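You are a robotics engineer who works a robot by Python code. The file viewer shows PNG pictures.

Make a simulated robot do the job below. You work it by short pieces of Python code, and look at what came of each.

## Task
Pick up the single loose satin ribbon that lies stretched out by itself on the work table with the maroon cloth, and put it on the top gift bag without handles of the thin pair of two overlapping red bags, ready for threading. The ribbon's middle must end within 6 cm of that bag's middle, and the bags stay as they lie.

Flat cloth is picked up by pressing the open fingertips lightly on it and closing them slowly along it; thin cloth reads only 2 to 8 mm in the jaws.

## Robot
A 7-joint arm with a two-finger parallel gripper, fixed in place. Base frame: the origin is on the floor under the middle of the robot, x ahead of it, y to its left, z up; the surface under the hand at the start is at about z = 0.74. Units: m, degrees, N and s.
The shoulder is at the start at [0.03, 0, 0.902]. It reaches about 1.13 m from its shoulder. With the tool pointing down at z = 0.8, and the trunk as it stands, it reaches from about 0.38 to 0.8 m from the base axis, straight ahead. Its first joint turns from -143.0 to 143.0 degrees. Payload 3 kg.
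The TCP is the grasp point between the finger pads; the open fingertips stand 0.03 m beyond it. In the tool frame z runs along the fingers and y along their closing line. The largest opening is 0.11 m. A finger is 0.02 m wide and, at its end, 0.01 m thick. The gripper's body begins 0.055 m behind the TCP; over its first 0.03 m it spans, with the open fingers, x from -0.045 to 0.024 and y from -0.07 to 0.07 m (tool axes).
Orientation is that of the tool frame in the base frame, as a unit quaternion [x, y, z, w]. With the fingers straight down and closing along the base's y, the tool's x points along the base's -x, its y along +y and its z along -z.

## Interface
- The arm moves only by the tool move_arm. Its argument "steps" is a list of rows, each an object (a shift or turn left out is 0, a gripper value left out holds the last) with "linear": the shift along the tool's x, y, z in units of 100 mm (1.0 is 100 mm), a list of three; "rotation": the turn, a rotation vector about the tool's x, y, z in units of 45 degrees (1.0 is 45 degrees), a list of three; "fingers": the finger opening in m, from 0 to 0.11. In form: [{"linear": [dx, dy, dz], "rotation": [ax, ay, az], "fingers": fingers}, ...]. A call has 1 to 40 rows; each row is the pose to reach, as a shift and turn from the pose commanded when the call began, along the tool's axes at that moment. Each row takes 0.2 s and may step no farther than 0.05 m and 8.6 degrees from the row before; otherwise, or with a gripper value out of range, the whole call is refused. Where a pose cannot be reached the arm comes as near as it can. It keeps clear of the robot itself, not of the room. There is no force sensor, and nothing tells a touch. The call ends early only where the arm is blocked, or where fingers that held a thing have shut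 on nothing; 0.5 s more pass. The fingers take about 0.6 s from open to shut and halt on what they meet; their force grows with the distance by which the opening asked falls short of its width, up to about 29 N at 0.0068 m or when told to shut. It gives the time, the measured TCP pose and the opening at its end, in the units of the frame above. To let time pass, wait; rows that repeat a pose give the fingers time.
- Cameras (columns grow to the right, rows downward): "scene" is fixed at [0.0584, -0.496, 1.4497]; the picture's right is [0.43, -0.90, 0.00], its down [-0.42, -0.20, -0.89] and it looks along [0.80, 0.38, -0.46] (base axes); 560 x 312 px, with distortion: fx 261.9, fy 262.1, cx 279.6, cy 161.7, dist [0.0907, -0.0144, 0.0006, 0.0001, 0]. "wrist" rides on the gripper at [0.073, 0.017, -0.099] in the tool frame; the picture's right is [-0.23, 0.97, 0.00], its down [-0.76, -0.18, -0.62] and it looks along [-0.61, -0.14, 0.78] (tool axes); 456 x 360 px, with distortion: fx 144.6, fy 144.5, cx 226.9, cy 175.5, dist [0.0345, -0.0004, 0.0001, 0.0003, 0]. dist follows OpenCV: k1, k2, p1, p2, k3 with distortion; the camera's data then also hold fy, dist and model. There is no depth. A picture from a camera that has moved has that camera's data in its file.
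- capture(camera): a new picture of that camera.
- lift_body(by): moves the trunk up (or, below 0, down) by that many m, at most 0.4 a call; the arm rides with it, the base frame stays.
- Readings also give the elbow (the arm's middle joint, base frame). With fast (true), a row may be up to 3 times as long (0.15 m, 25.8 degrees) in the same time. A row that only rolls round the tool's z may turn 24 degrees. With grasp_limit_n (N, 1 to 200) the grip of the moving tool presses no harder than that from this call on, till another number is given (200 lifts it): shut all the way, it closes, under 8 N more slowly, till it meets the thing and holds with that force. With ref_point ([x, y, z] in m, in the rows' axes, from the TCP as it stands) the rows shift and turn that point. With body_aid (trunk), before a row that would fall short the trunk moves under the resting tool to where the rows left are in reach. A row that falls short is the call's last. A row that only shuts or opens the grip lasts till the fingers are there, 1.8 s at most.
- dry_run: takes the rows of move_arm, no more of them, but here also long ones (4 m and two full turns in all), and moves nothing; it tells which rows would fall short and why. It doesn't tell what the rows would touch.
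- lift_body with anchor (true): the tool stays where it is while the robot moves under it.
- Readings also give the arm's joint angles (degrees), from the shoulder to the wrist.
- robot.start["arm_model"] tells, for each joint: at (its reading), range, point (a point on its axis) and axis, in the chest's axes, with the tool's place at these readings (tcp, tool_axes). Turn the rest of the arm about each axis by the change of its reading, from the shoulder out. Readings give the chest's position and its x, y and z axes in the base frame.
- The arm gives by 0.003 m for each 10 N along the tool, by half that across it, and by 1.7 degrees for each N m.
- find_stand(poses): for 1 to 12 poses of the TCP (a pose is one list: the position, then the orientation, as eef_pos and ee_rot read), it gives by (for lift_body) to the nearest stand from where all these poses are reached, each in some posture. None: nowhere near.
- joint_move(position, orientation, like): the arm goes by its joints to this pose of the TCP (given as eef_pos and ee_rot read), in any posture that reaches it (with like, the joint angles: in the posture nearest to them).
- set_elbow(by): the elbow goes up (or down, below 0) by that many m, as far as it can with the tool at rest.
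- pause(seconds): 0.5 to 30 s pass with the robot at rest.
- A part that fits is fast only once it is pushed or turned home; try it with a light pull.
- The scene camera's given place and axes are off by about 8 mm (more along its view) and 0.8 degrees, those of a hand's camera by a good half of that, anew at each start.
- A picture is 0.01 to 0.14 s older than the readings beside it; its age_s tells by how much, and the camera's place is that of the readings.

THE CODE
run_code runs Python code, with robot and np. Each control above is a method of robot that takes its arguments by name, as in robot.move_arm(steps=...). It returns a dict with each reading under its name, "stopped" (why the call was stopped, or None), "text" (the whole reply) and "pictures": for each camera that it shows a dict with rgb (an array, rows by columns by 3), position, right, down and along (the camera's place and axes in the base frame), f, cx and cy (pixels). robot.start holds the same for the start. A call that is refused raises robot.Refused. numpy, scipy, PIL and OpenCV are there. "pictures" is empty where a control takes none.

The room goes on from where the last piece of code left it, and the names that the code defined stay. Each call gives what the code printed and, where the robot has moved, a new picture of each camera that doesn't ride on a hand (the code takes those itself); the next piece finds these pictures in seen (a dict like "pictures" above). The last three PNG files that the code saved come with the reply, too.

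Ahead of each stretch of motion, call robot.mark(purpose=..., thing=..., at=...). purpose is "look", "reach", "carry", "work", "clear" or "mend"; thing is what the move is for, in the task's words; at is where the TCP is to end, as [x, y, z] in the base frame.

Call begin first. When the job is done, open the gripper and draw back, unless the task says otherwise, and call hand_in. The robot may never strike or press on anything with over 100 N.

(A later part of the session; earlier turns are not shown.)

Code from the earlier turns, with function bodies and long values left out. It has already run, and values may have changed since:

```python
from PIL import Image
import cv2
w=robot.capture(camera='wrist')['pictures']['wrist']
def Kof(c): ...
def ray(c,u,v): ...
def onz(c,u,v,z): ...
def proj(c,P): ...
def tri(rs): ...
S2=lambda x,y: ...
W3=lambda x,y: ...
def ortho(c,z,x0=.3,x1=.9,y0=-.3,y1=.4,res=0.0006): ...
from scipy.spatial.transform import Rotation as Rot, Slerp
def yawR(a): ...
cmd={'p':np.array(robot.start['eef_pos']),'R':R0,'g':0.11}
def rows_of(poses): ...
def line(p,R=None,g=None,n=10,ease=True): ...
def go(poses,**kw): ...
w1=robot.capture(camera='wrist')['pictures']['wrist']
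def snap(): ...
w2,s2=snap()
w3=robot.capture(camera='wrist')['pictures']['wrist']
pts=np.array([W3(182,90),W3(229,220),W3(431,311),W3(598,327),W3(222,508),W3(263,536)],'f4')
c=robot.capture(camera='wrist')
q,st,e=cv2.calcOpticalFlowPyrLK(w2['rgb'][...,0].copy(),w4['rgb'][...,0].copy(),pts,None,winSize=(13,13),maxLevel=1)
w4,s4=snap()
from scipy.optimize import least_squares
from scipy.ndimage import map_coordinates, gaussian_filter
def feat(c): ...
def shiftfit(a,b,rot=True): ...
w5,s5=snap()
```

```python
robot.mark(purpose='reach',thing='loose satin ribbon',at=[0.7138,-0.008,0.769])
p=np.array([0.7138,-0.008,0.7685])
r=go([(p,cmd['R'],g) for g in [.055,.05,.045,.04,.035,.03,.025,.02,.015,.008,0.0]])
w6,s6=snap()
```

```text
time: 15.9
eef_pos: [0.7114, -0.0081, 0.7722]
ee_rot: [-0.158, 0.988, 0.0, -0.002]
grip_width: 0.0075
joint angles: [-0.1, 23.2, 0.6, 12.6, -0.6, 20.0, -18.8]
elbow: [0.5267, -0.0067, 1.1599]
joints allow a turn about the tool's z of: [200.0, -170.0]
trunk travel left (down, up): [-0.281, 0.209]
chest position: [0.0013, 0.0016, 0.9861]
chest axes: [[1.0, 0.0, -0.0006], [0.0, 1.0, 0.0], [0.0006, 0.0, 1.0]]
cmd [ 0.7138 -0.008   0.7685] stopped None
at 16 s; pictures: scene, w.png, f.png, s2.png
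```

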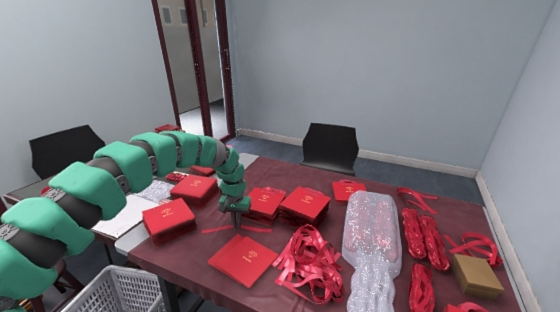

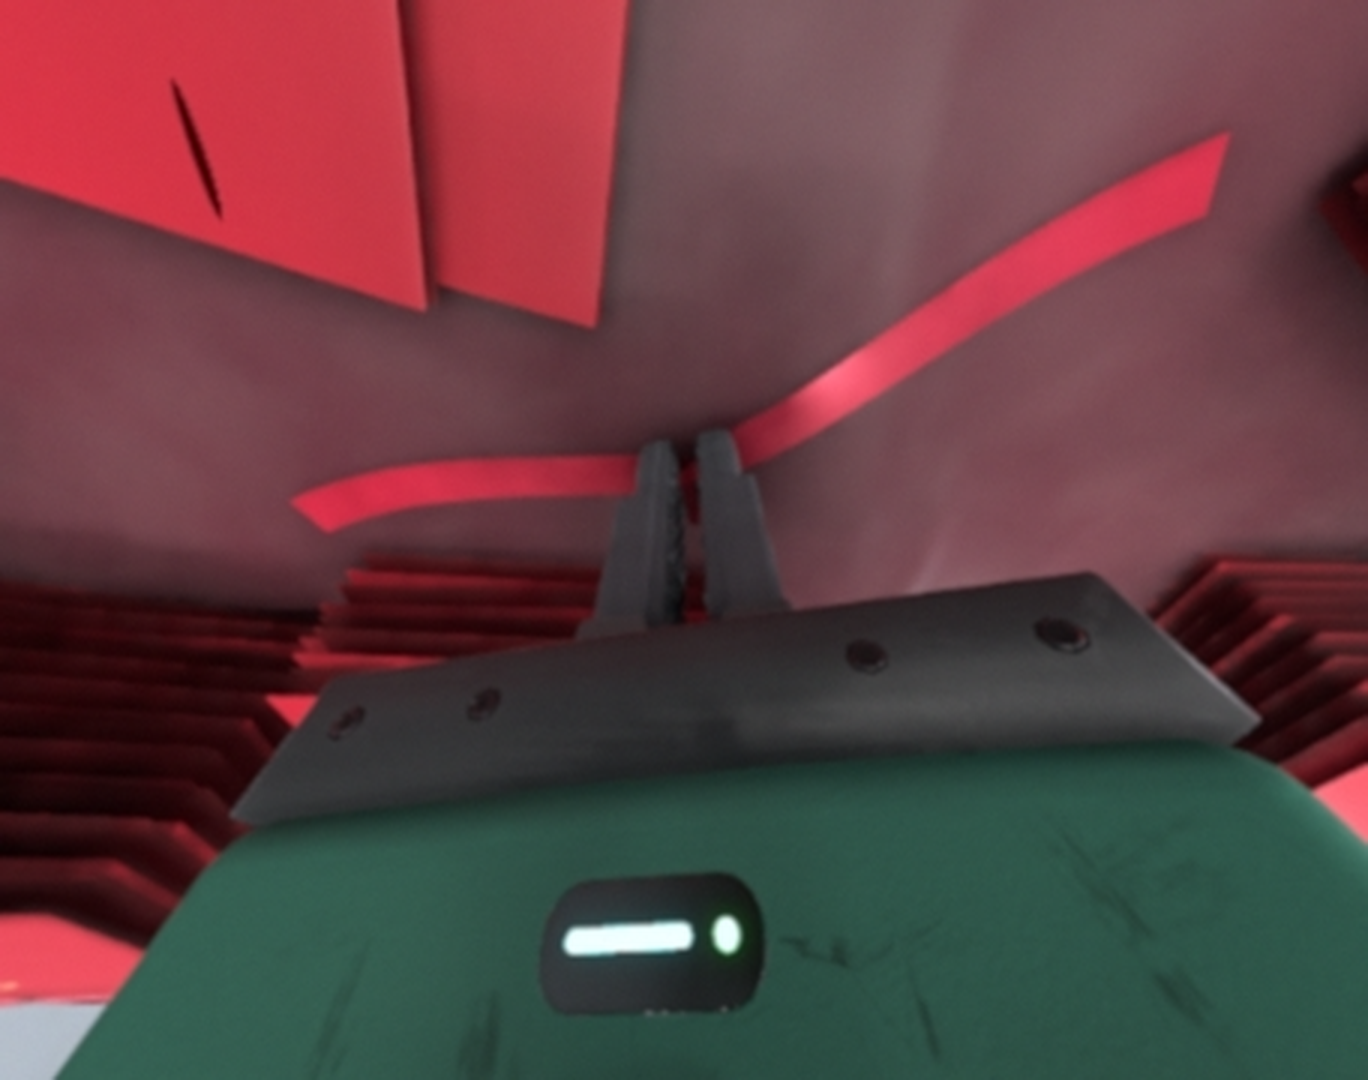

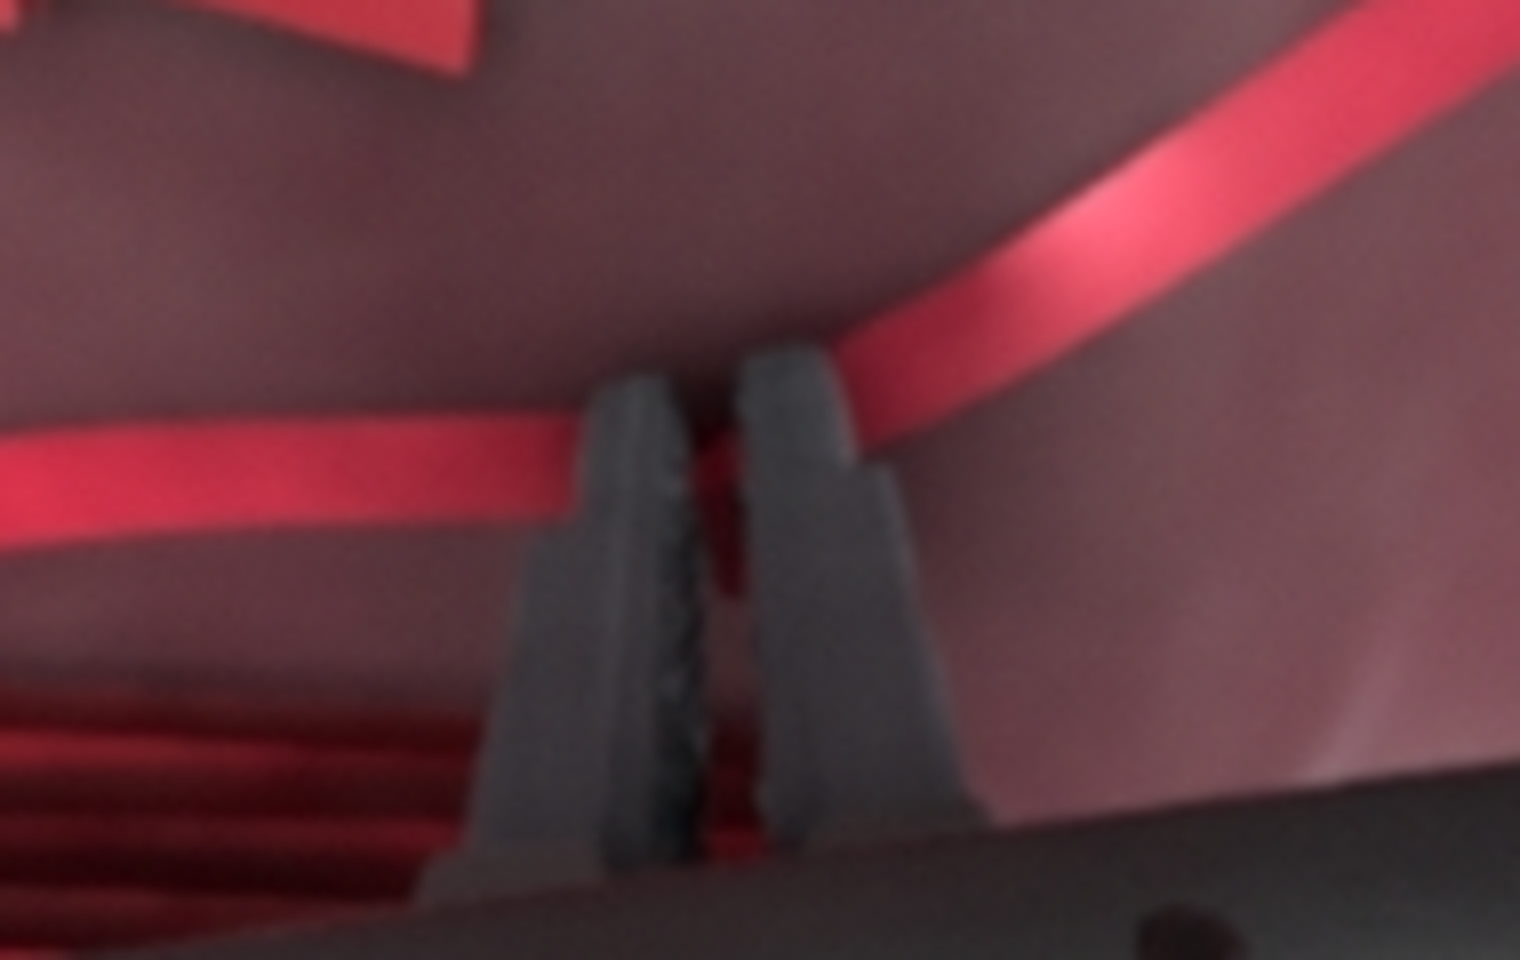

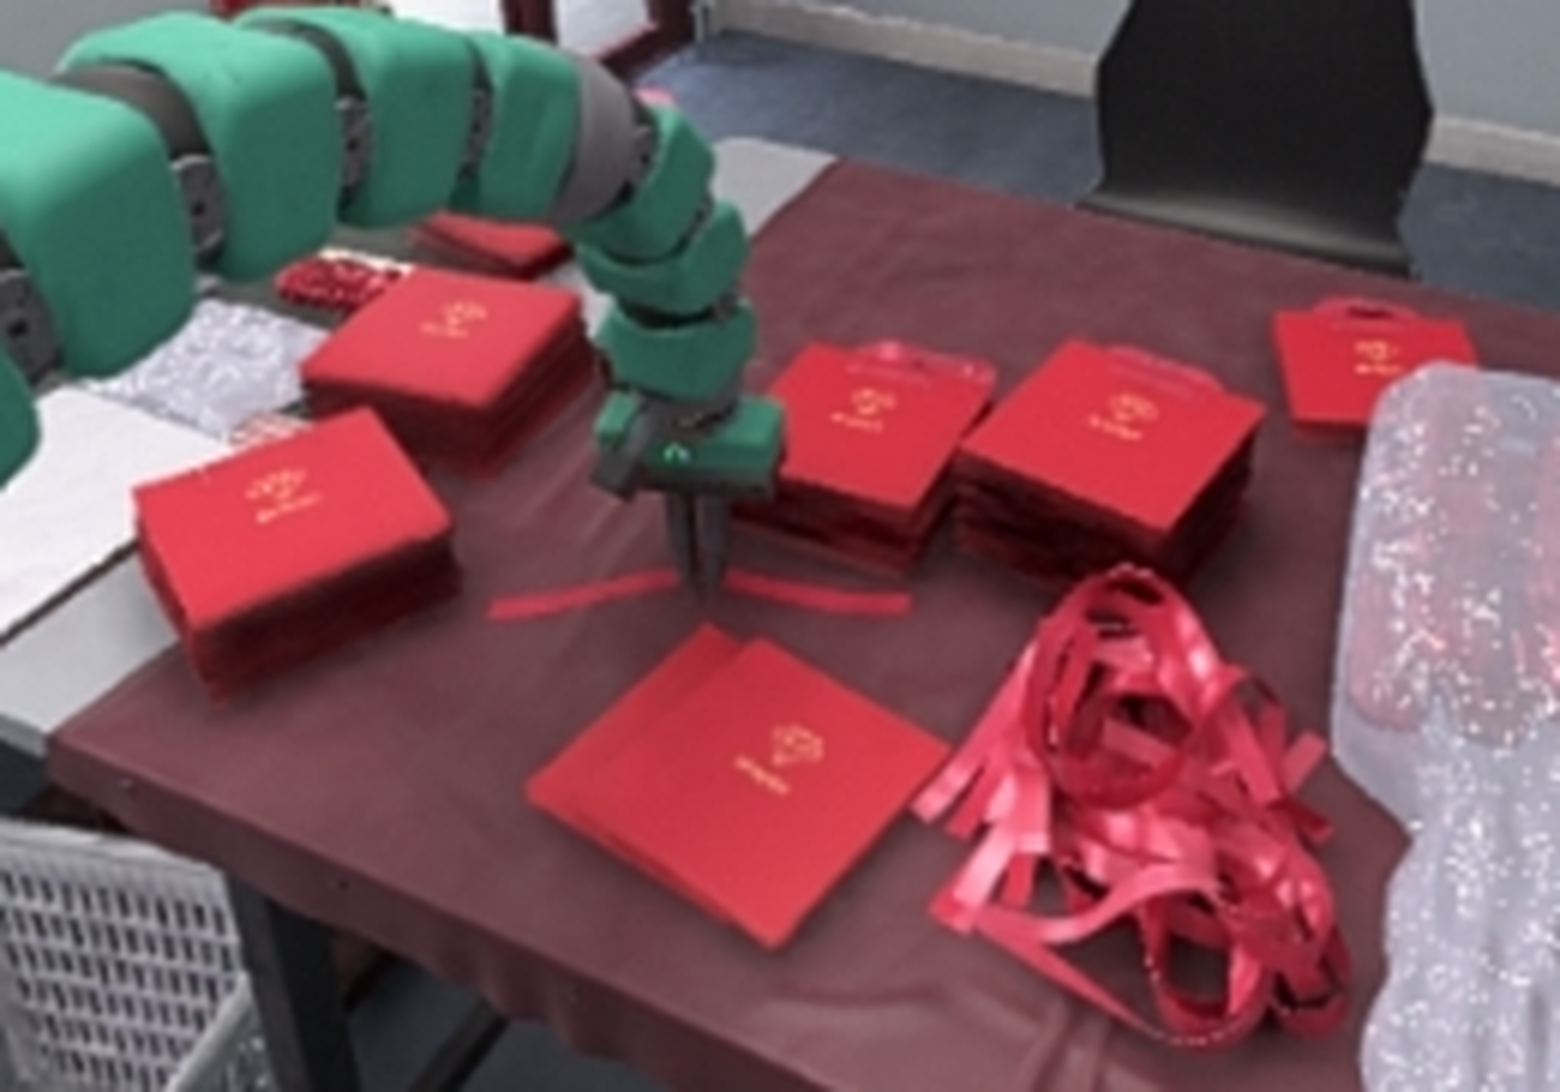

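```python
BC=np.array([0.580,-0.130]);dg=np.array([0.177,0.115]);dg/=np.linalg.norm(dg)
end=np.r_[BC+0.09*dg,0.945]
robot.mark(purpose='carry',thing='loose satin ribbon',at=end.tolist())
p0=cmd['p'].copy();poses=[];N=20
ss=lambda t:(lambda u:u*u*(3-2*u))(np.clip(t,0,1))
for i in range(1,N+1):
    t=i/N
    a=ss(t/0.7);b=ss((t-0.25)/0.75)
    poses.append((np.r_[p0[:2]+(end[:2]-p0[:2])*b,p0[2]+(end[2]-p0[2])*a],yawR(18-73*b),None))
print(robot.dry_run(steps=rows_of(poses))['text'])
r=go(poses)
w7,s7=snap()
```

```text
every row is in reach
time: 20.5
eef_pos: [0.6557, -0.0825, 0.9467]
ee_rot: [0.463, 0.887, -0.002, -0.001]
grip_width: 0.007
joint angles: [5.9, 15.8, 1.3, 15.7, -2.0, 23.4, 48.0]
elbow: [0.4495, -0.057, 1.307]
joints allow a turn about the tool's z of: [120.0, -220.0]
trunk travel left (down, up): [-0.281, 0.209]
chest position: [0.0014, 0.0015, 0.9861]
chest axes: [[1.0, 0.0, -0.0007], [0.0, 1.0, 0.0001], [0.0007, -0.0001, 1.0]]
cmd [ 0.6555 -0.081   0.945 ] stopped None
at 21 s; pictures: scene, w.png, f.png, s2.png
```

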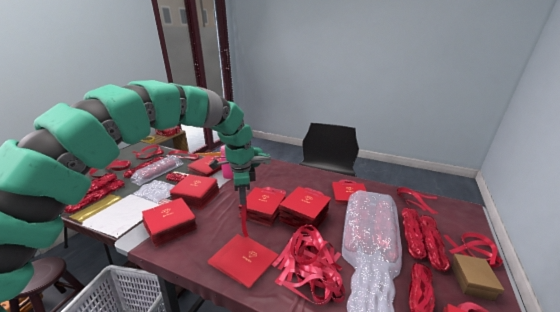

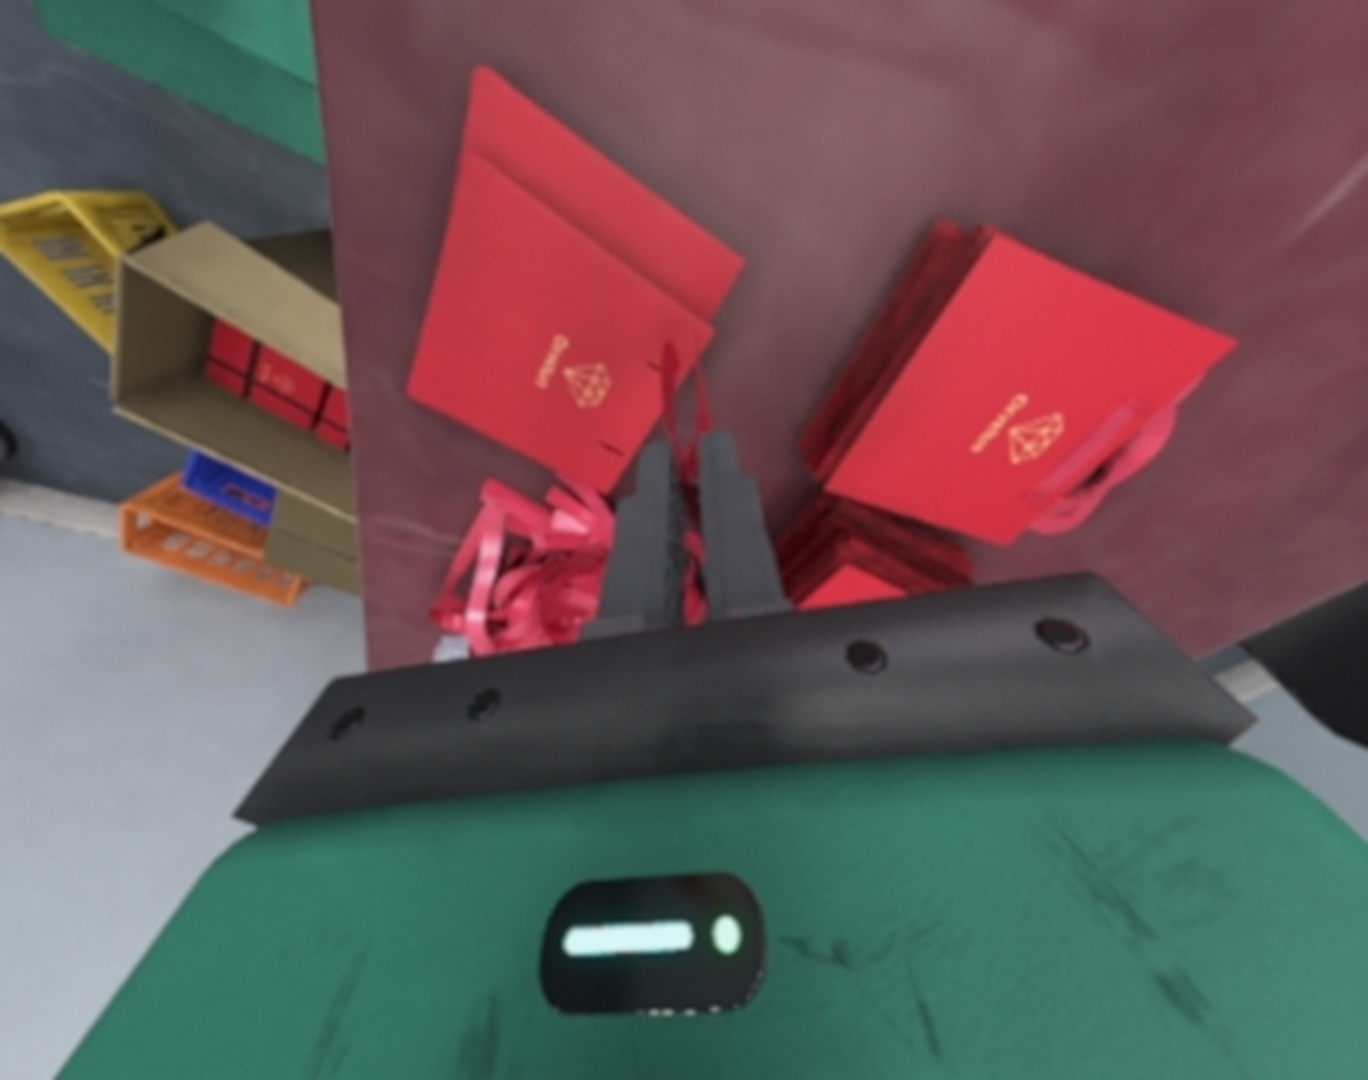

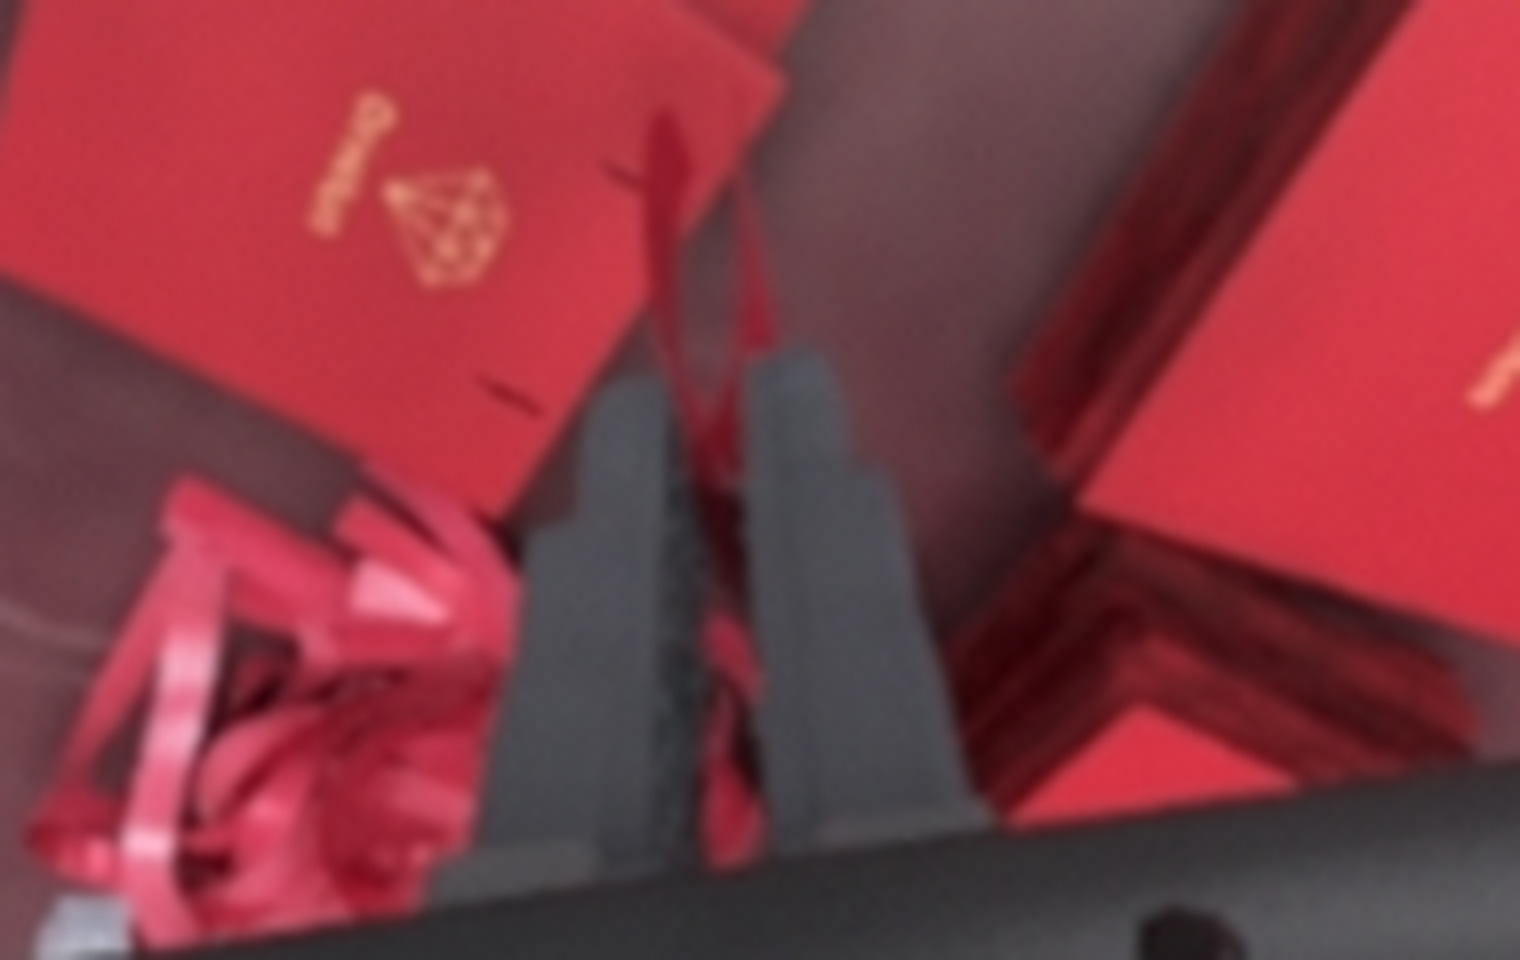

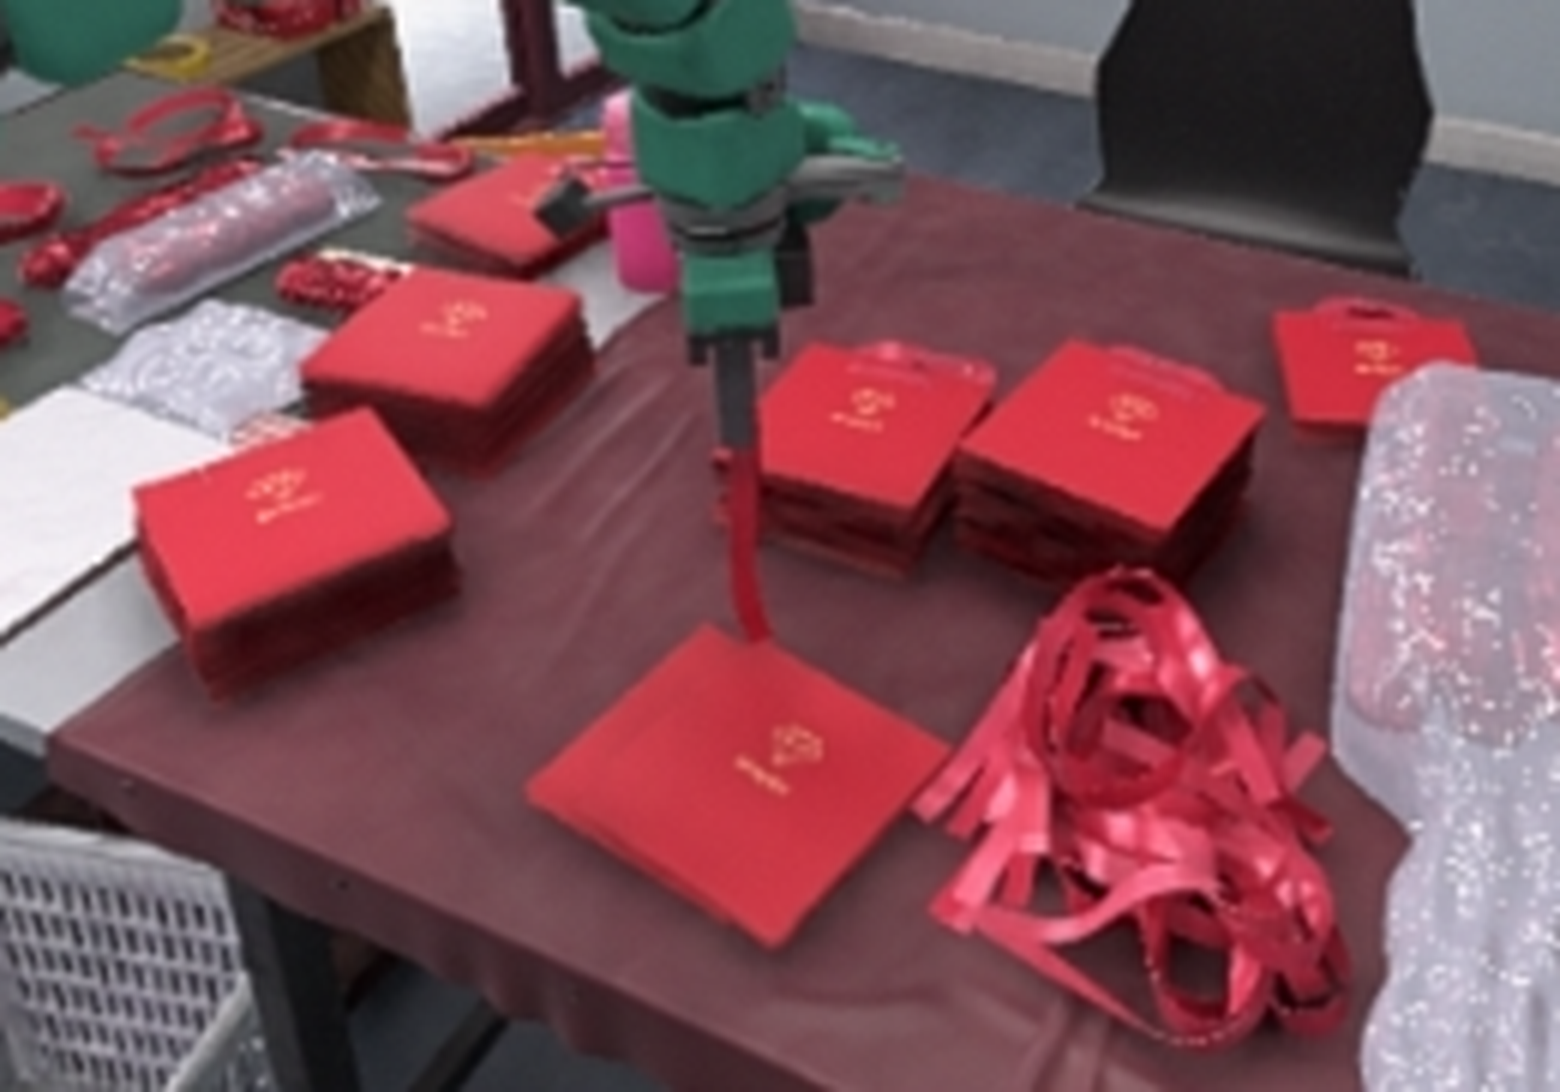

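```python
S3=lambda x,y:((x+.5)/6-.5+120,(y+.5)/6-.5+130)
F8=lambda x,y:((x+.5)/8-.5+140,(y+.5)/8-.5+100)
print('near right',tri([ray(w,*W3(789,213)),ray(w7,*W3(407,392))]))
print('far left',tri([ray(w1,*W3(486,253)),ray(w7,*W3(714,330))]))
print('near left',tri([ray(w,*W3(1024,198)),ray(w7,*W3(470,150))]))
print('logo',tri([ray(w,*W3(868,341)),ray(w7,*F8(388,192))]))
C=np.array([onz(w7,*W3(*p),.753) for p in[(407,392),(714,330),(470,150),(606,497)]]);print(C,C.mean(0))
print('end',tri([ray(w7,*F8(676,140)),ray(s7,*S3(760,640))]))
```

```text
near right (array([ 0.4929, -0.1891,  0.7524]), [np.float64(0.001839228943920203), np.float64(0.001839228943920227)])
far left (array([ 0.6707, -0.0743,  0.7512]), [np.float64(0.002320680238213829), np.float64(0.002320680238213599)])
near left (array([ 0.5225, -0.0431,  0.7525]), [np.float64(0.0025321101986565215), np.float64(0.002532110198656602)])
logo (array([ 0.5892, -0.1344,  0.751 ]), [np.float64(0.0023167425832090268), np.float64(0.0023167425832090415)])
[[ 0.4947 -0.1897  0.753 ]
 [ 0.6728 -0.0741  0.753 ]
 [ 0.5248 -0.0445  0.753 ]
 [ 0.6438 -0.2231  0.753 ]] [ 0.584  -0.1329  0.753 ]
end (array([ 0.6485, -0.0856,  0.7804]), [np.float64(0.0037076357728074846), np.float64(0.0037076357728073423)])
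at 21 s; pictures: none, as the robot has not moved
```

```python
BC=np.array([0.582,-0.131])
end=np.r_[BC-0.015*dg,0.795]
robot.mark(purpose='carry',thing='loose satin ribbon',at=end.tolist())
p0=cmd['p'].copy();poses=[];N=18
for i in range(1,N+1):
    t=i/N
    a=ss(t);b=ss(t/0.92)
    poses.append((np.r_[p0[:2]+(end[:2]-p0[:2])*b,p0[2]+(end[2]-p0[2])*a],cmd['R'],None))
print(robot.dry_run(steps=rows_of(poses))['text'])
r=go(poses)
w8,s8=snap()
```

```text
every row is in reach
time: 24.5
eef_pos: [0.569, -0.1394, 0.7968]
ee_rot: [0.462, 0.887, -0.002, -0.001]
grip_width: 0.007
joint angles: [12.1, 16.5, 2.7, 23.1, -5.9, 12.7, 43.5]
elbow: [0.4384, -0.1092, 1.237]
joints allow a turn about the tool's z of: [150.0, -230.0]
trunk travel left (down, up): [-0.281, 0.209]
chest position: [0.0013, 0.0016, 0.9861]
chest axes: [[1.0, 0.0, -0.0006], [0.0, 1.0, 0.0], [0.0006, 0.0, 1.0]]
cmd [ 0.5694 -0.1392  0.795 ] stopped None
at 25 s; pictures: scene, w.png, f.png, s2.png
```

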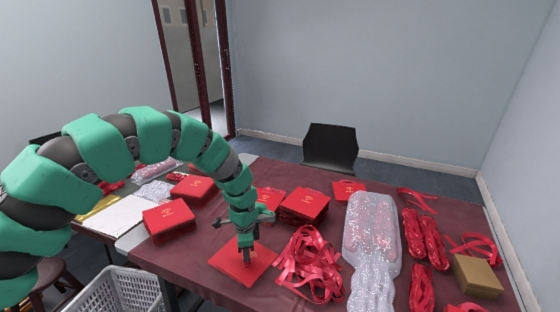

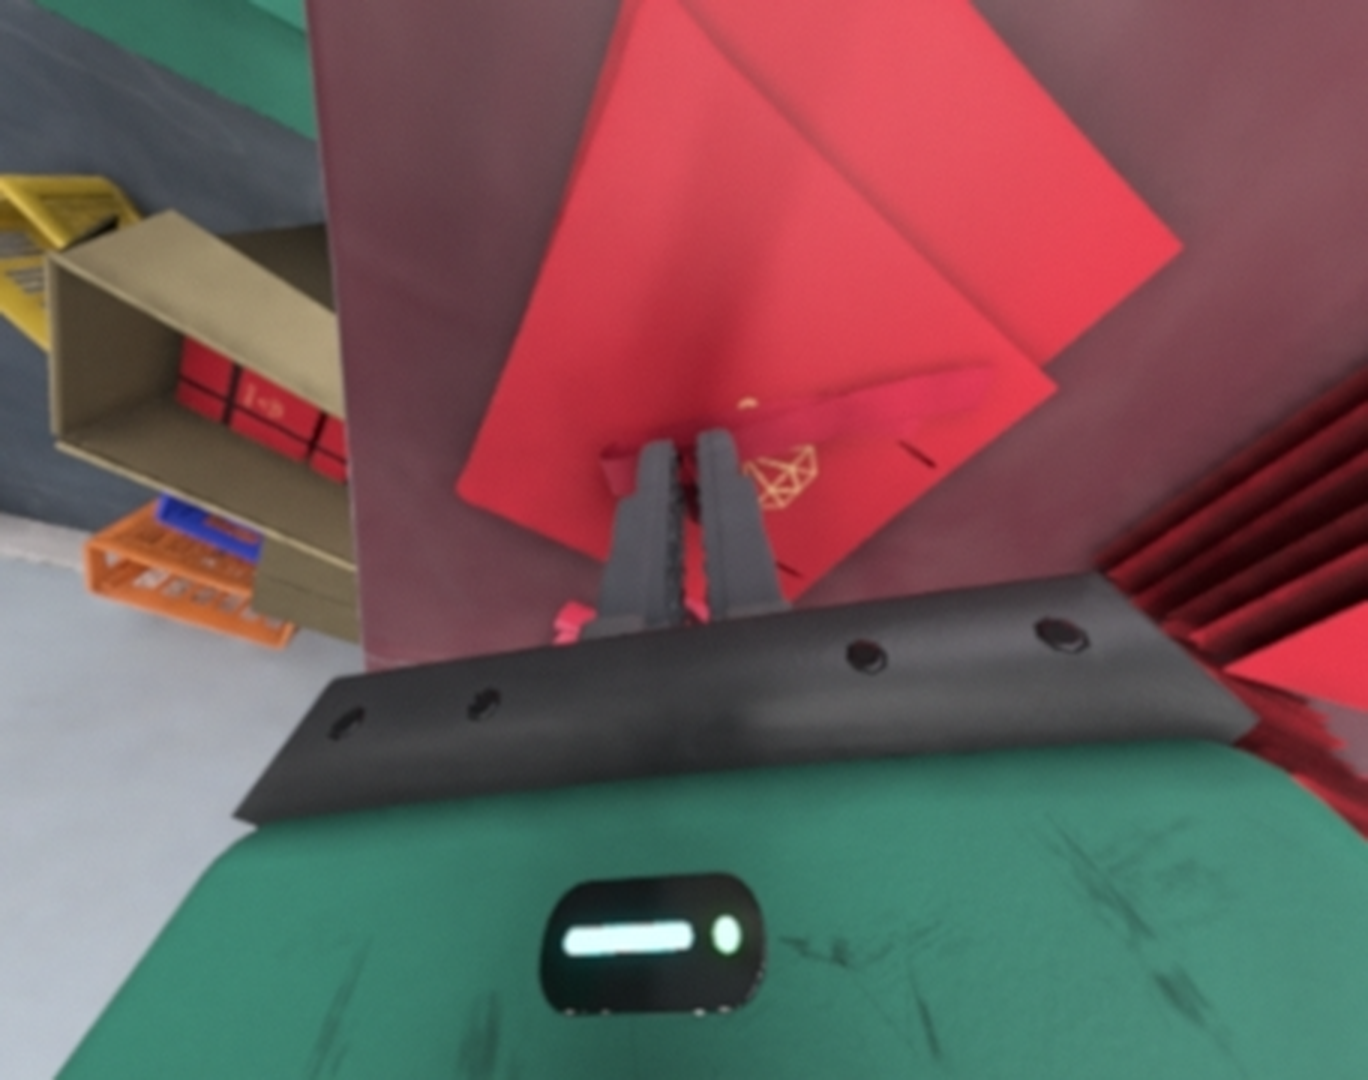

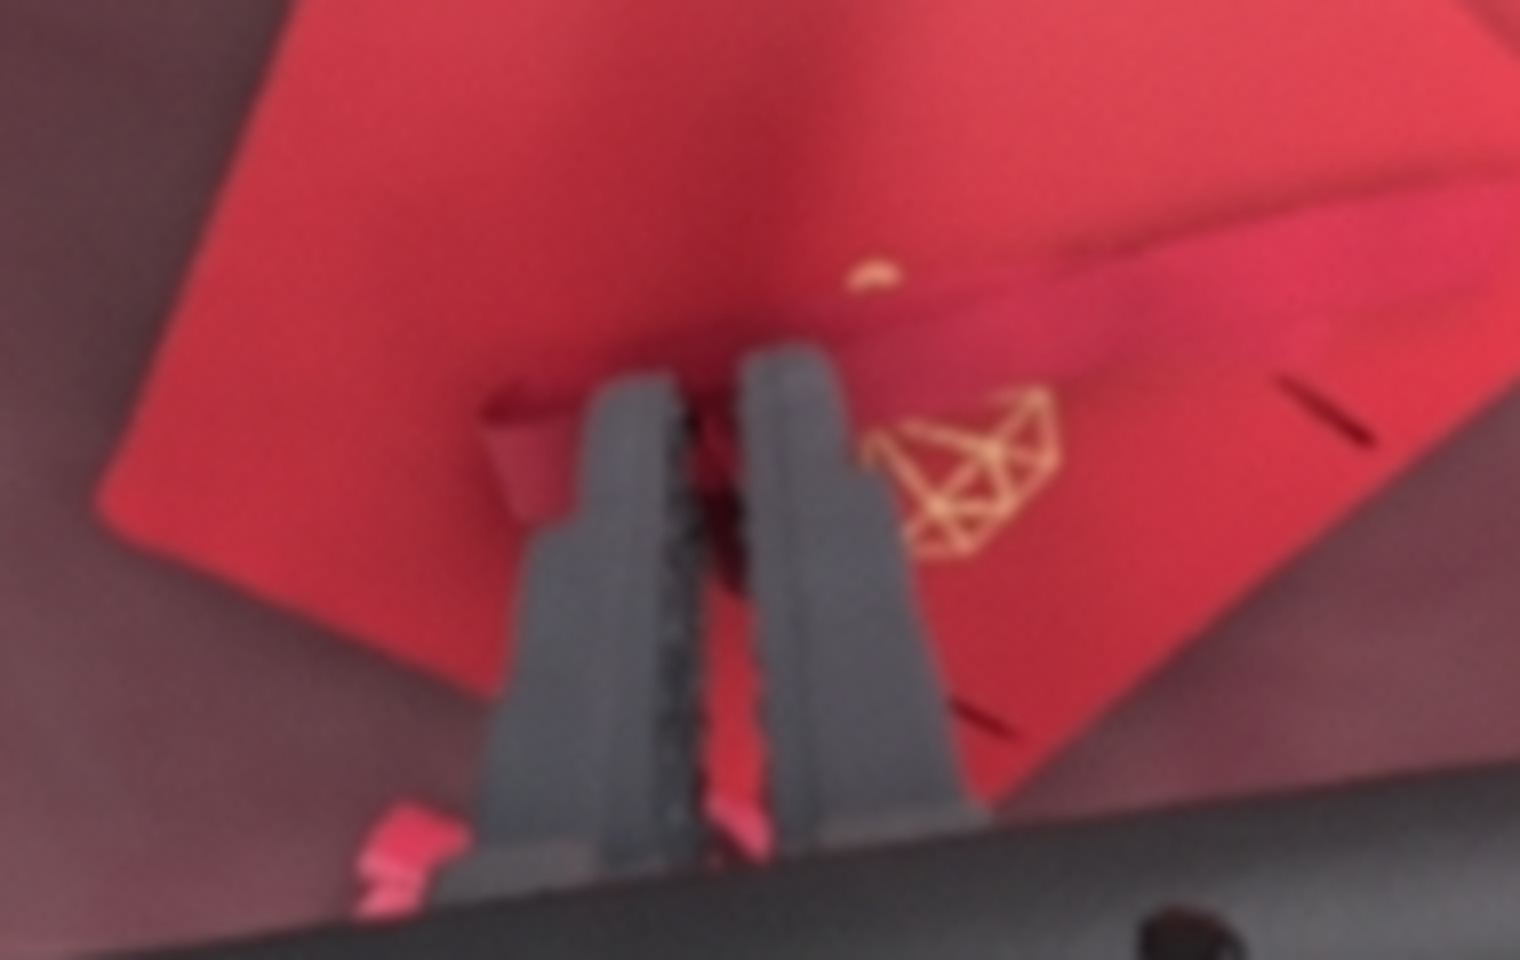

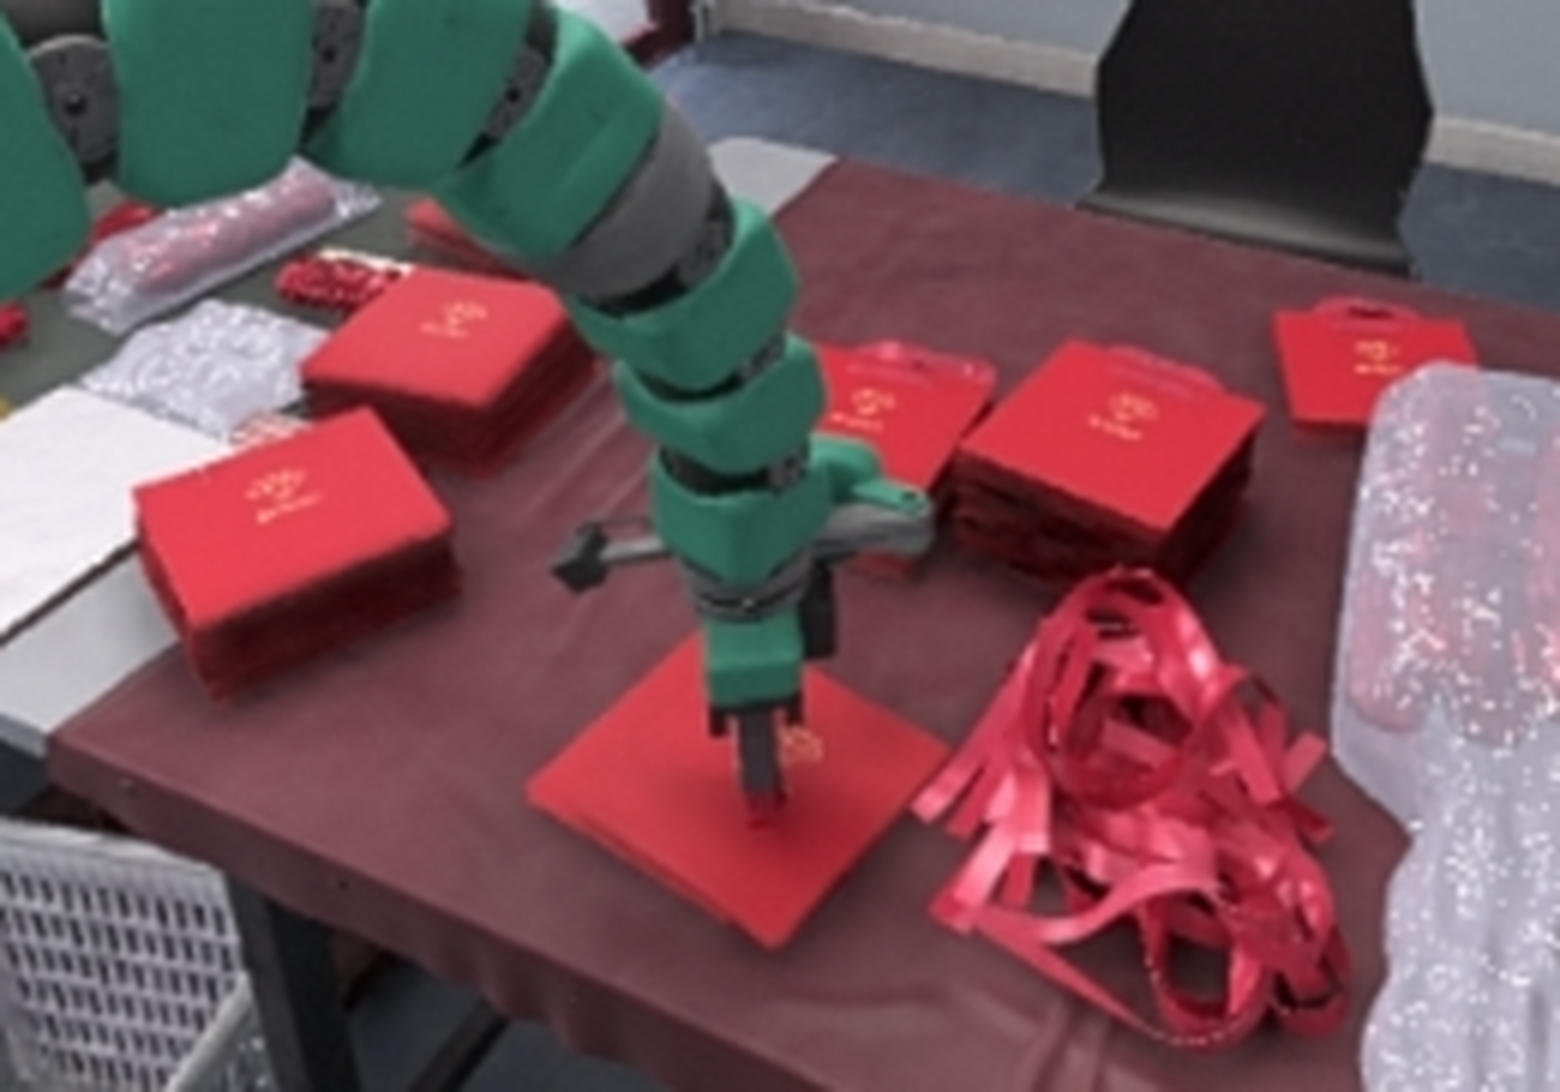

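```python
end=np.r_[BC+0.004*dg,0.93]
robot.mark(purpose='clear',thing='loose satin ribbon',at=end.tolist())
p0=cmd['p'].copy();R=cmd['R'];poses=[]
for f,g,dz in[(.3,.016,0),(.65,.026,0),(.9,.036,.001),(1,.045,.003)]:
    poses.append((np.r_[p0[:2]+(end[:2]-p0[:2])*f,p0[2]+dz],R,g))
N=10
for i in range(1,N+1):
    t=i/N
    poses.append((np.r_[end[:2],.798+(end[2]-.798)*ss(t)],R,.045+.004*i))
r=go(poses)
w9,s9=snap()
Image.fromarray(ortho(w9,.756,.45,.75,-.28,.02,.0003)).save('w.png')
```

```text
time: 27.6
eef_pos: [0.5832, -0.1299, 0.9316]
ee_rot: [0.463, 0.887, -0.001, 0.001]
grip_width: 0.0855
joint angles: [10.8, 12.8, 2.3, 21.0, -4.4, 19.2, 43.7]
elbow: [0.4049, -0.092, 1.327]
joints allow a turn about the tool's z of: [140.0, -220.0]
trunk travel left (down, up): [-0.281, 0.209]
chest position: [0.0012, 0.0016, 0.9861]
chest axes: [[1.0, 0.0, -0.0005], [0.0, 1.0, 0.0], [0.0005, 0.0, 1.0]]
cmd [ 0.5854 -0.1288  0.93  ] stopped None
at 28 s; pictures: scene, f.png, s2.png, w.png
```

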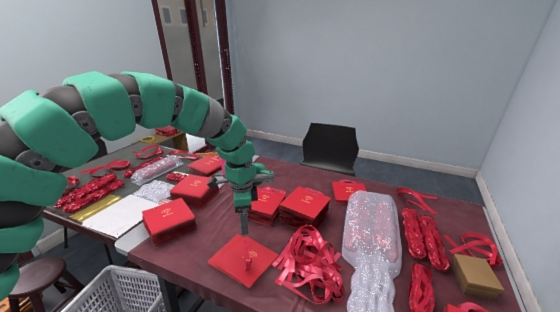

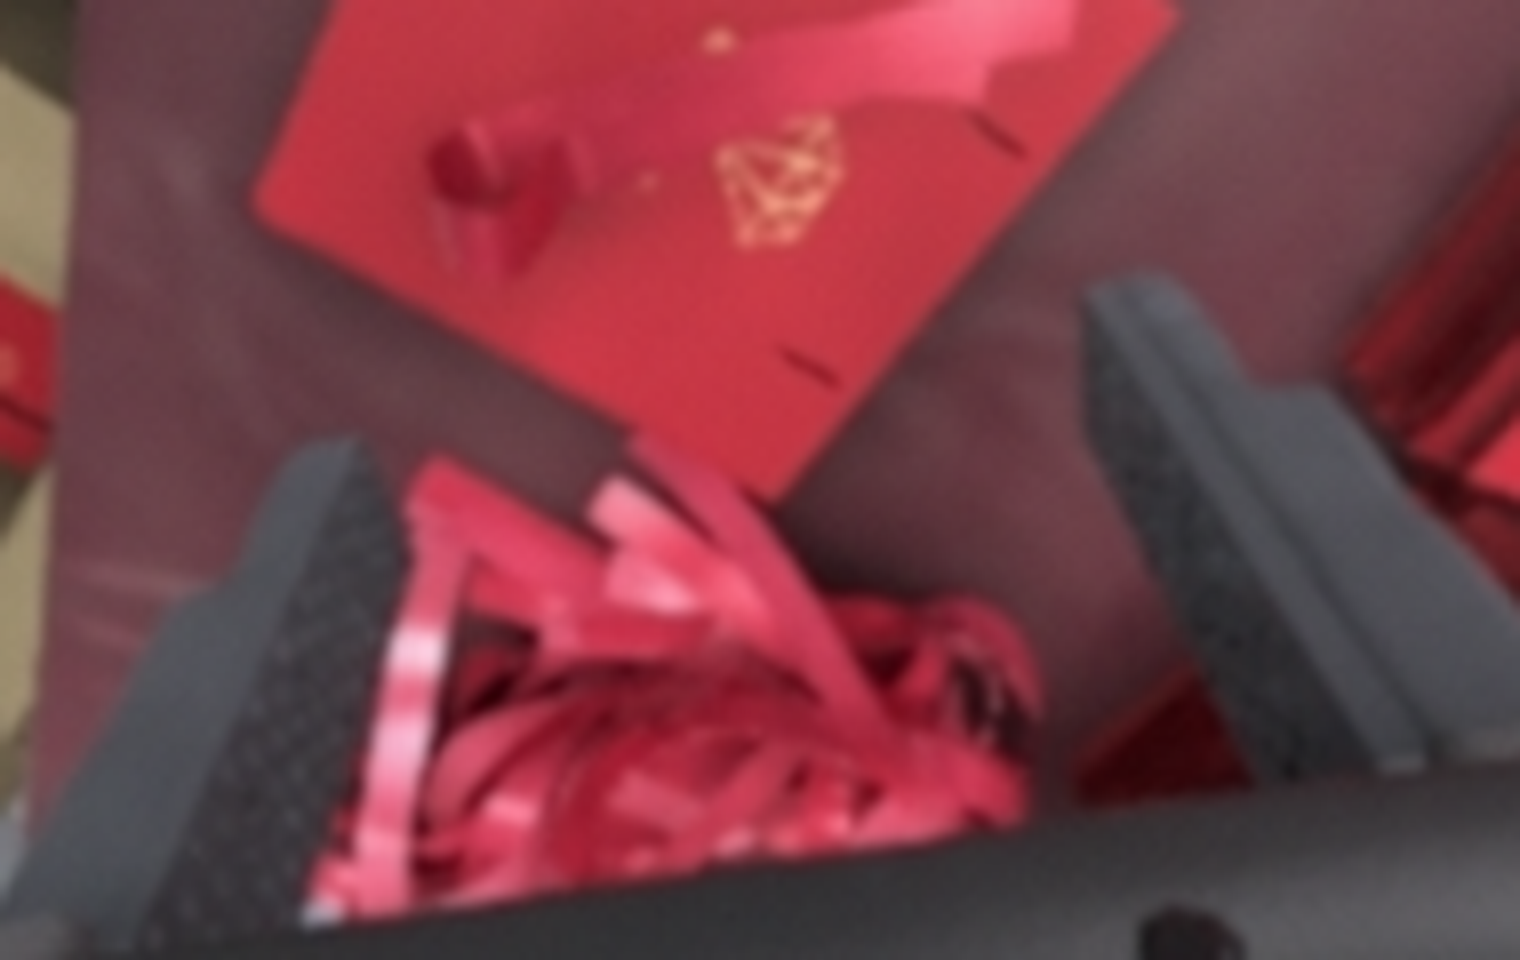

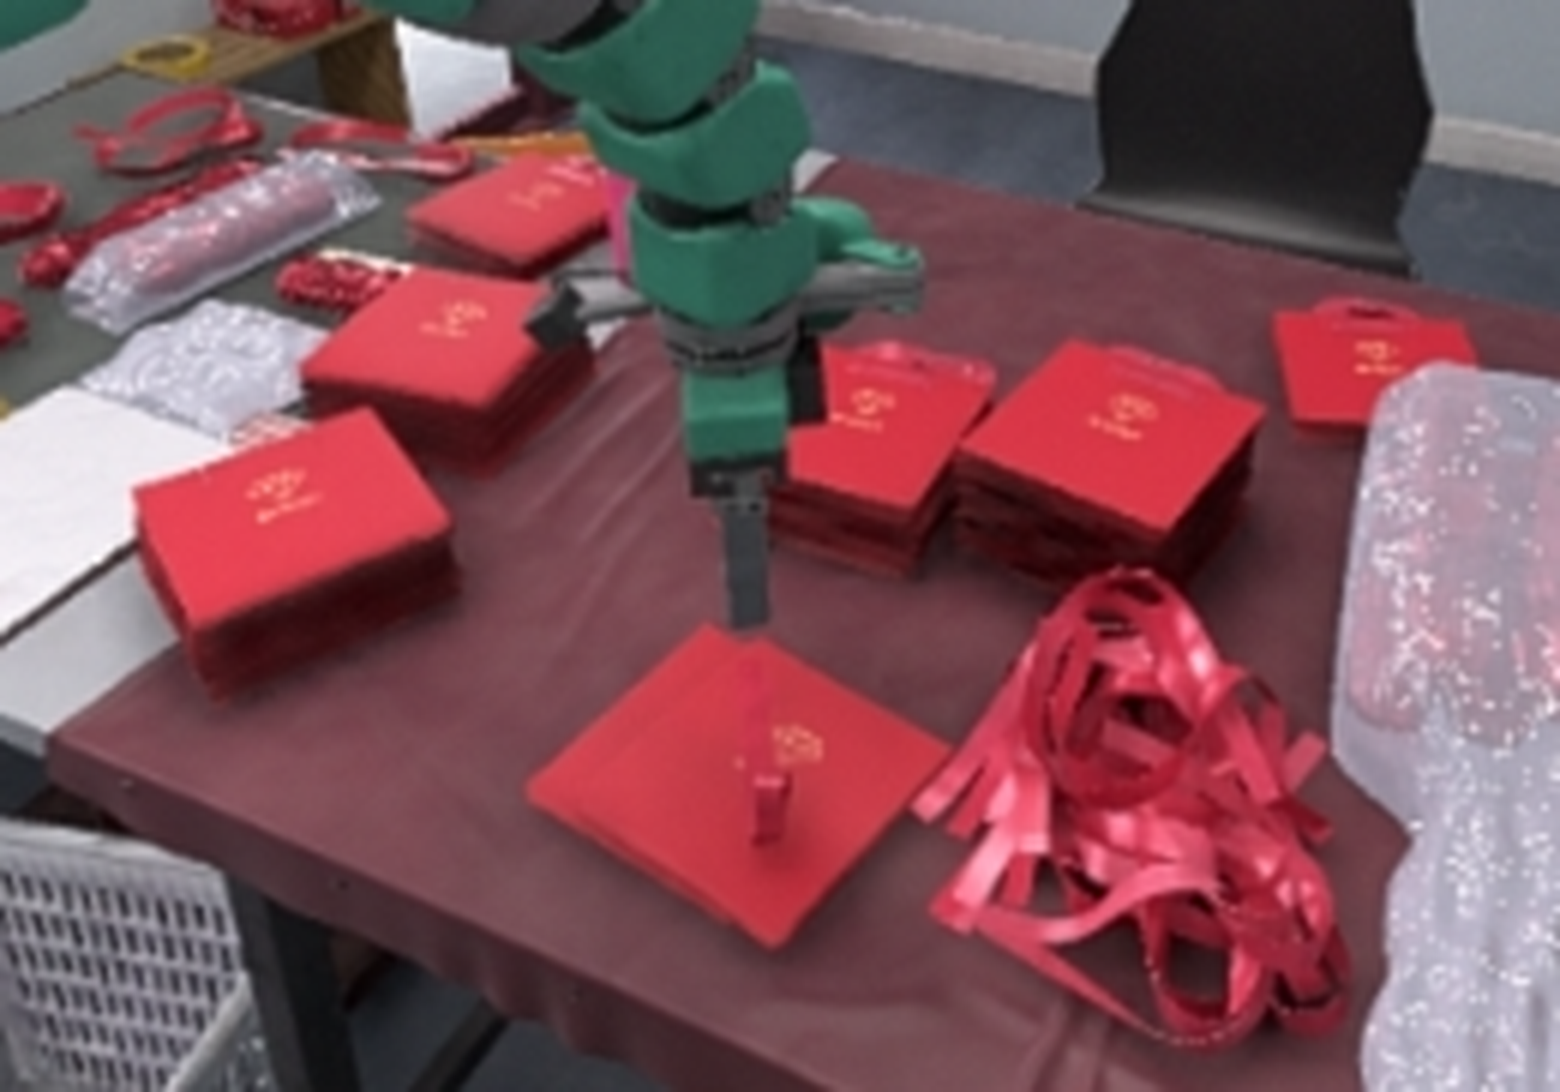

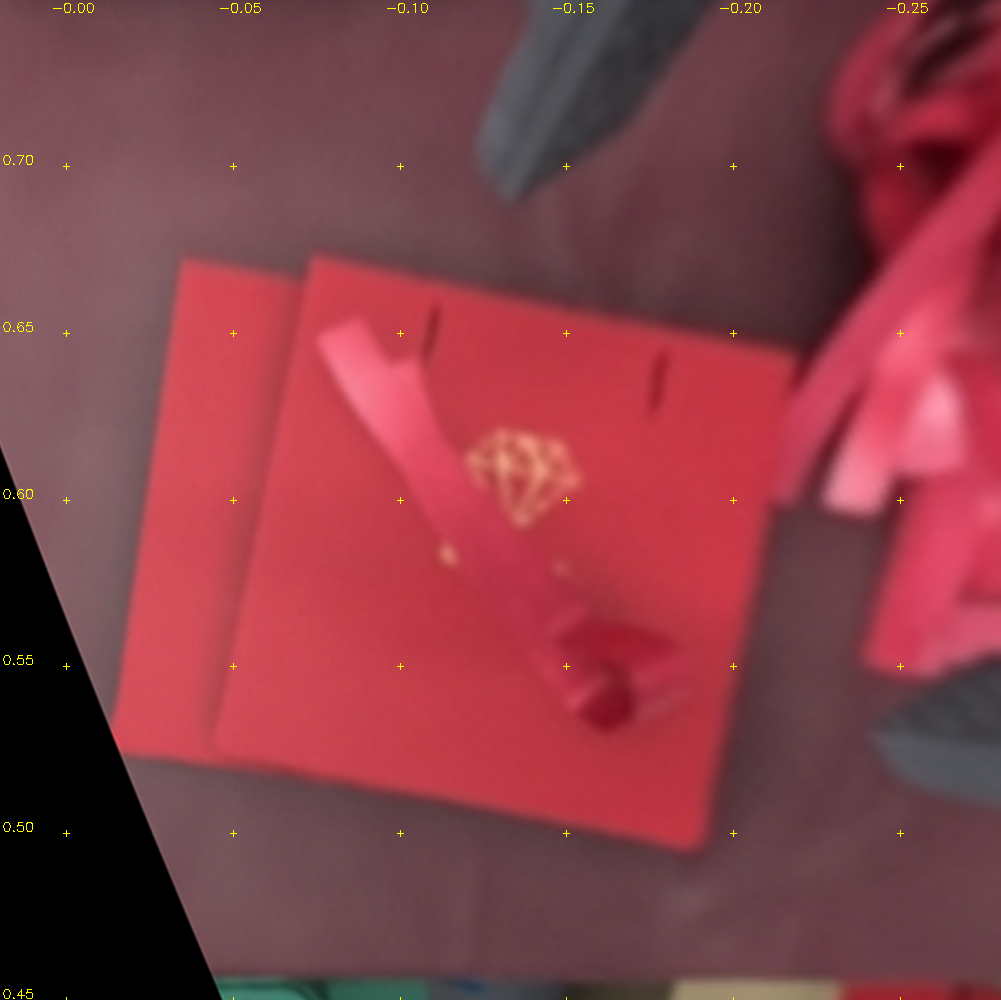

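```python
robot.pause(seconds=3)
w10,s10=snap()
Image.fromarray(ortho(w10,.756,.45,.75,-.28,.02,.0003)).save('w.png')
Image.fromarray(np.vstack([w9['rgb'][85:150,165:295],w10['rgb'][85:150,165:295]])).resize((1170,1170),Image.LANCZOS).save('f.png')
P=tri([ray(w9,*F8(480,240)),ray(s9,*S3(770,783))]);print(P,np.linalg.norm(P[0][:2]-BC))
```

```text
(array([ 0.5466, -0.1559,  0.7994]), [np.float64(0.0025452186940084476), np.float64(0.002545218694008376)]) 0.04329408605072505
at 31 s; pictures: scene, s2.png, w.png, f.png
```

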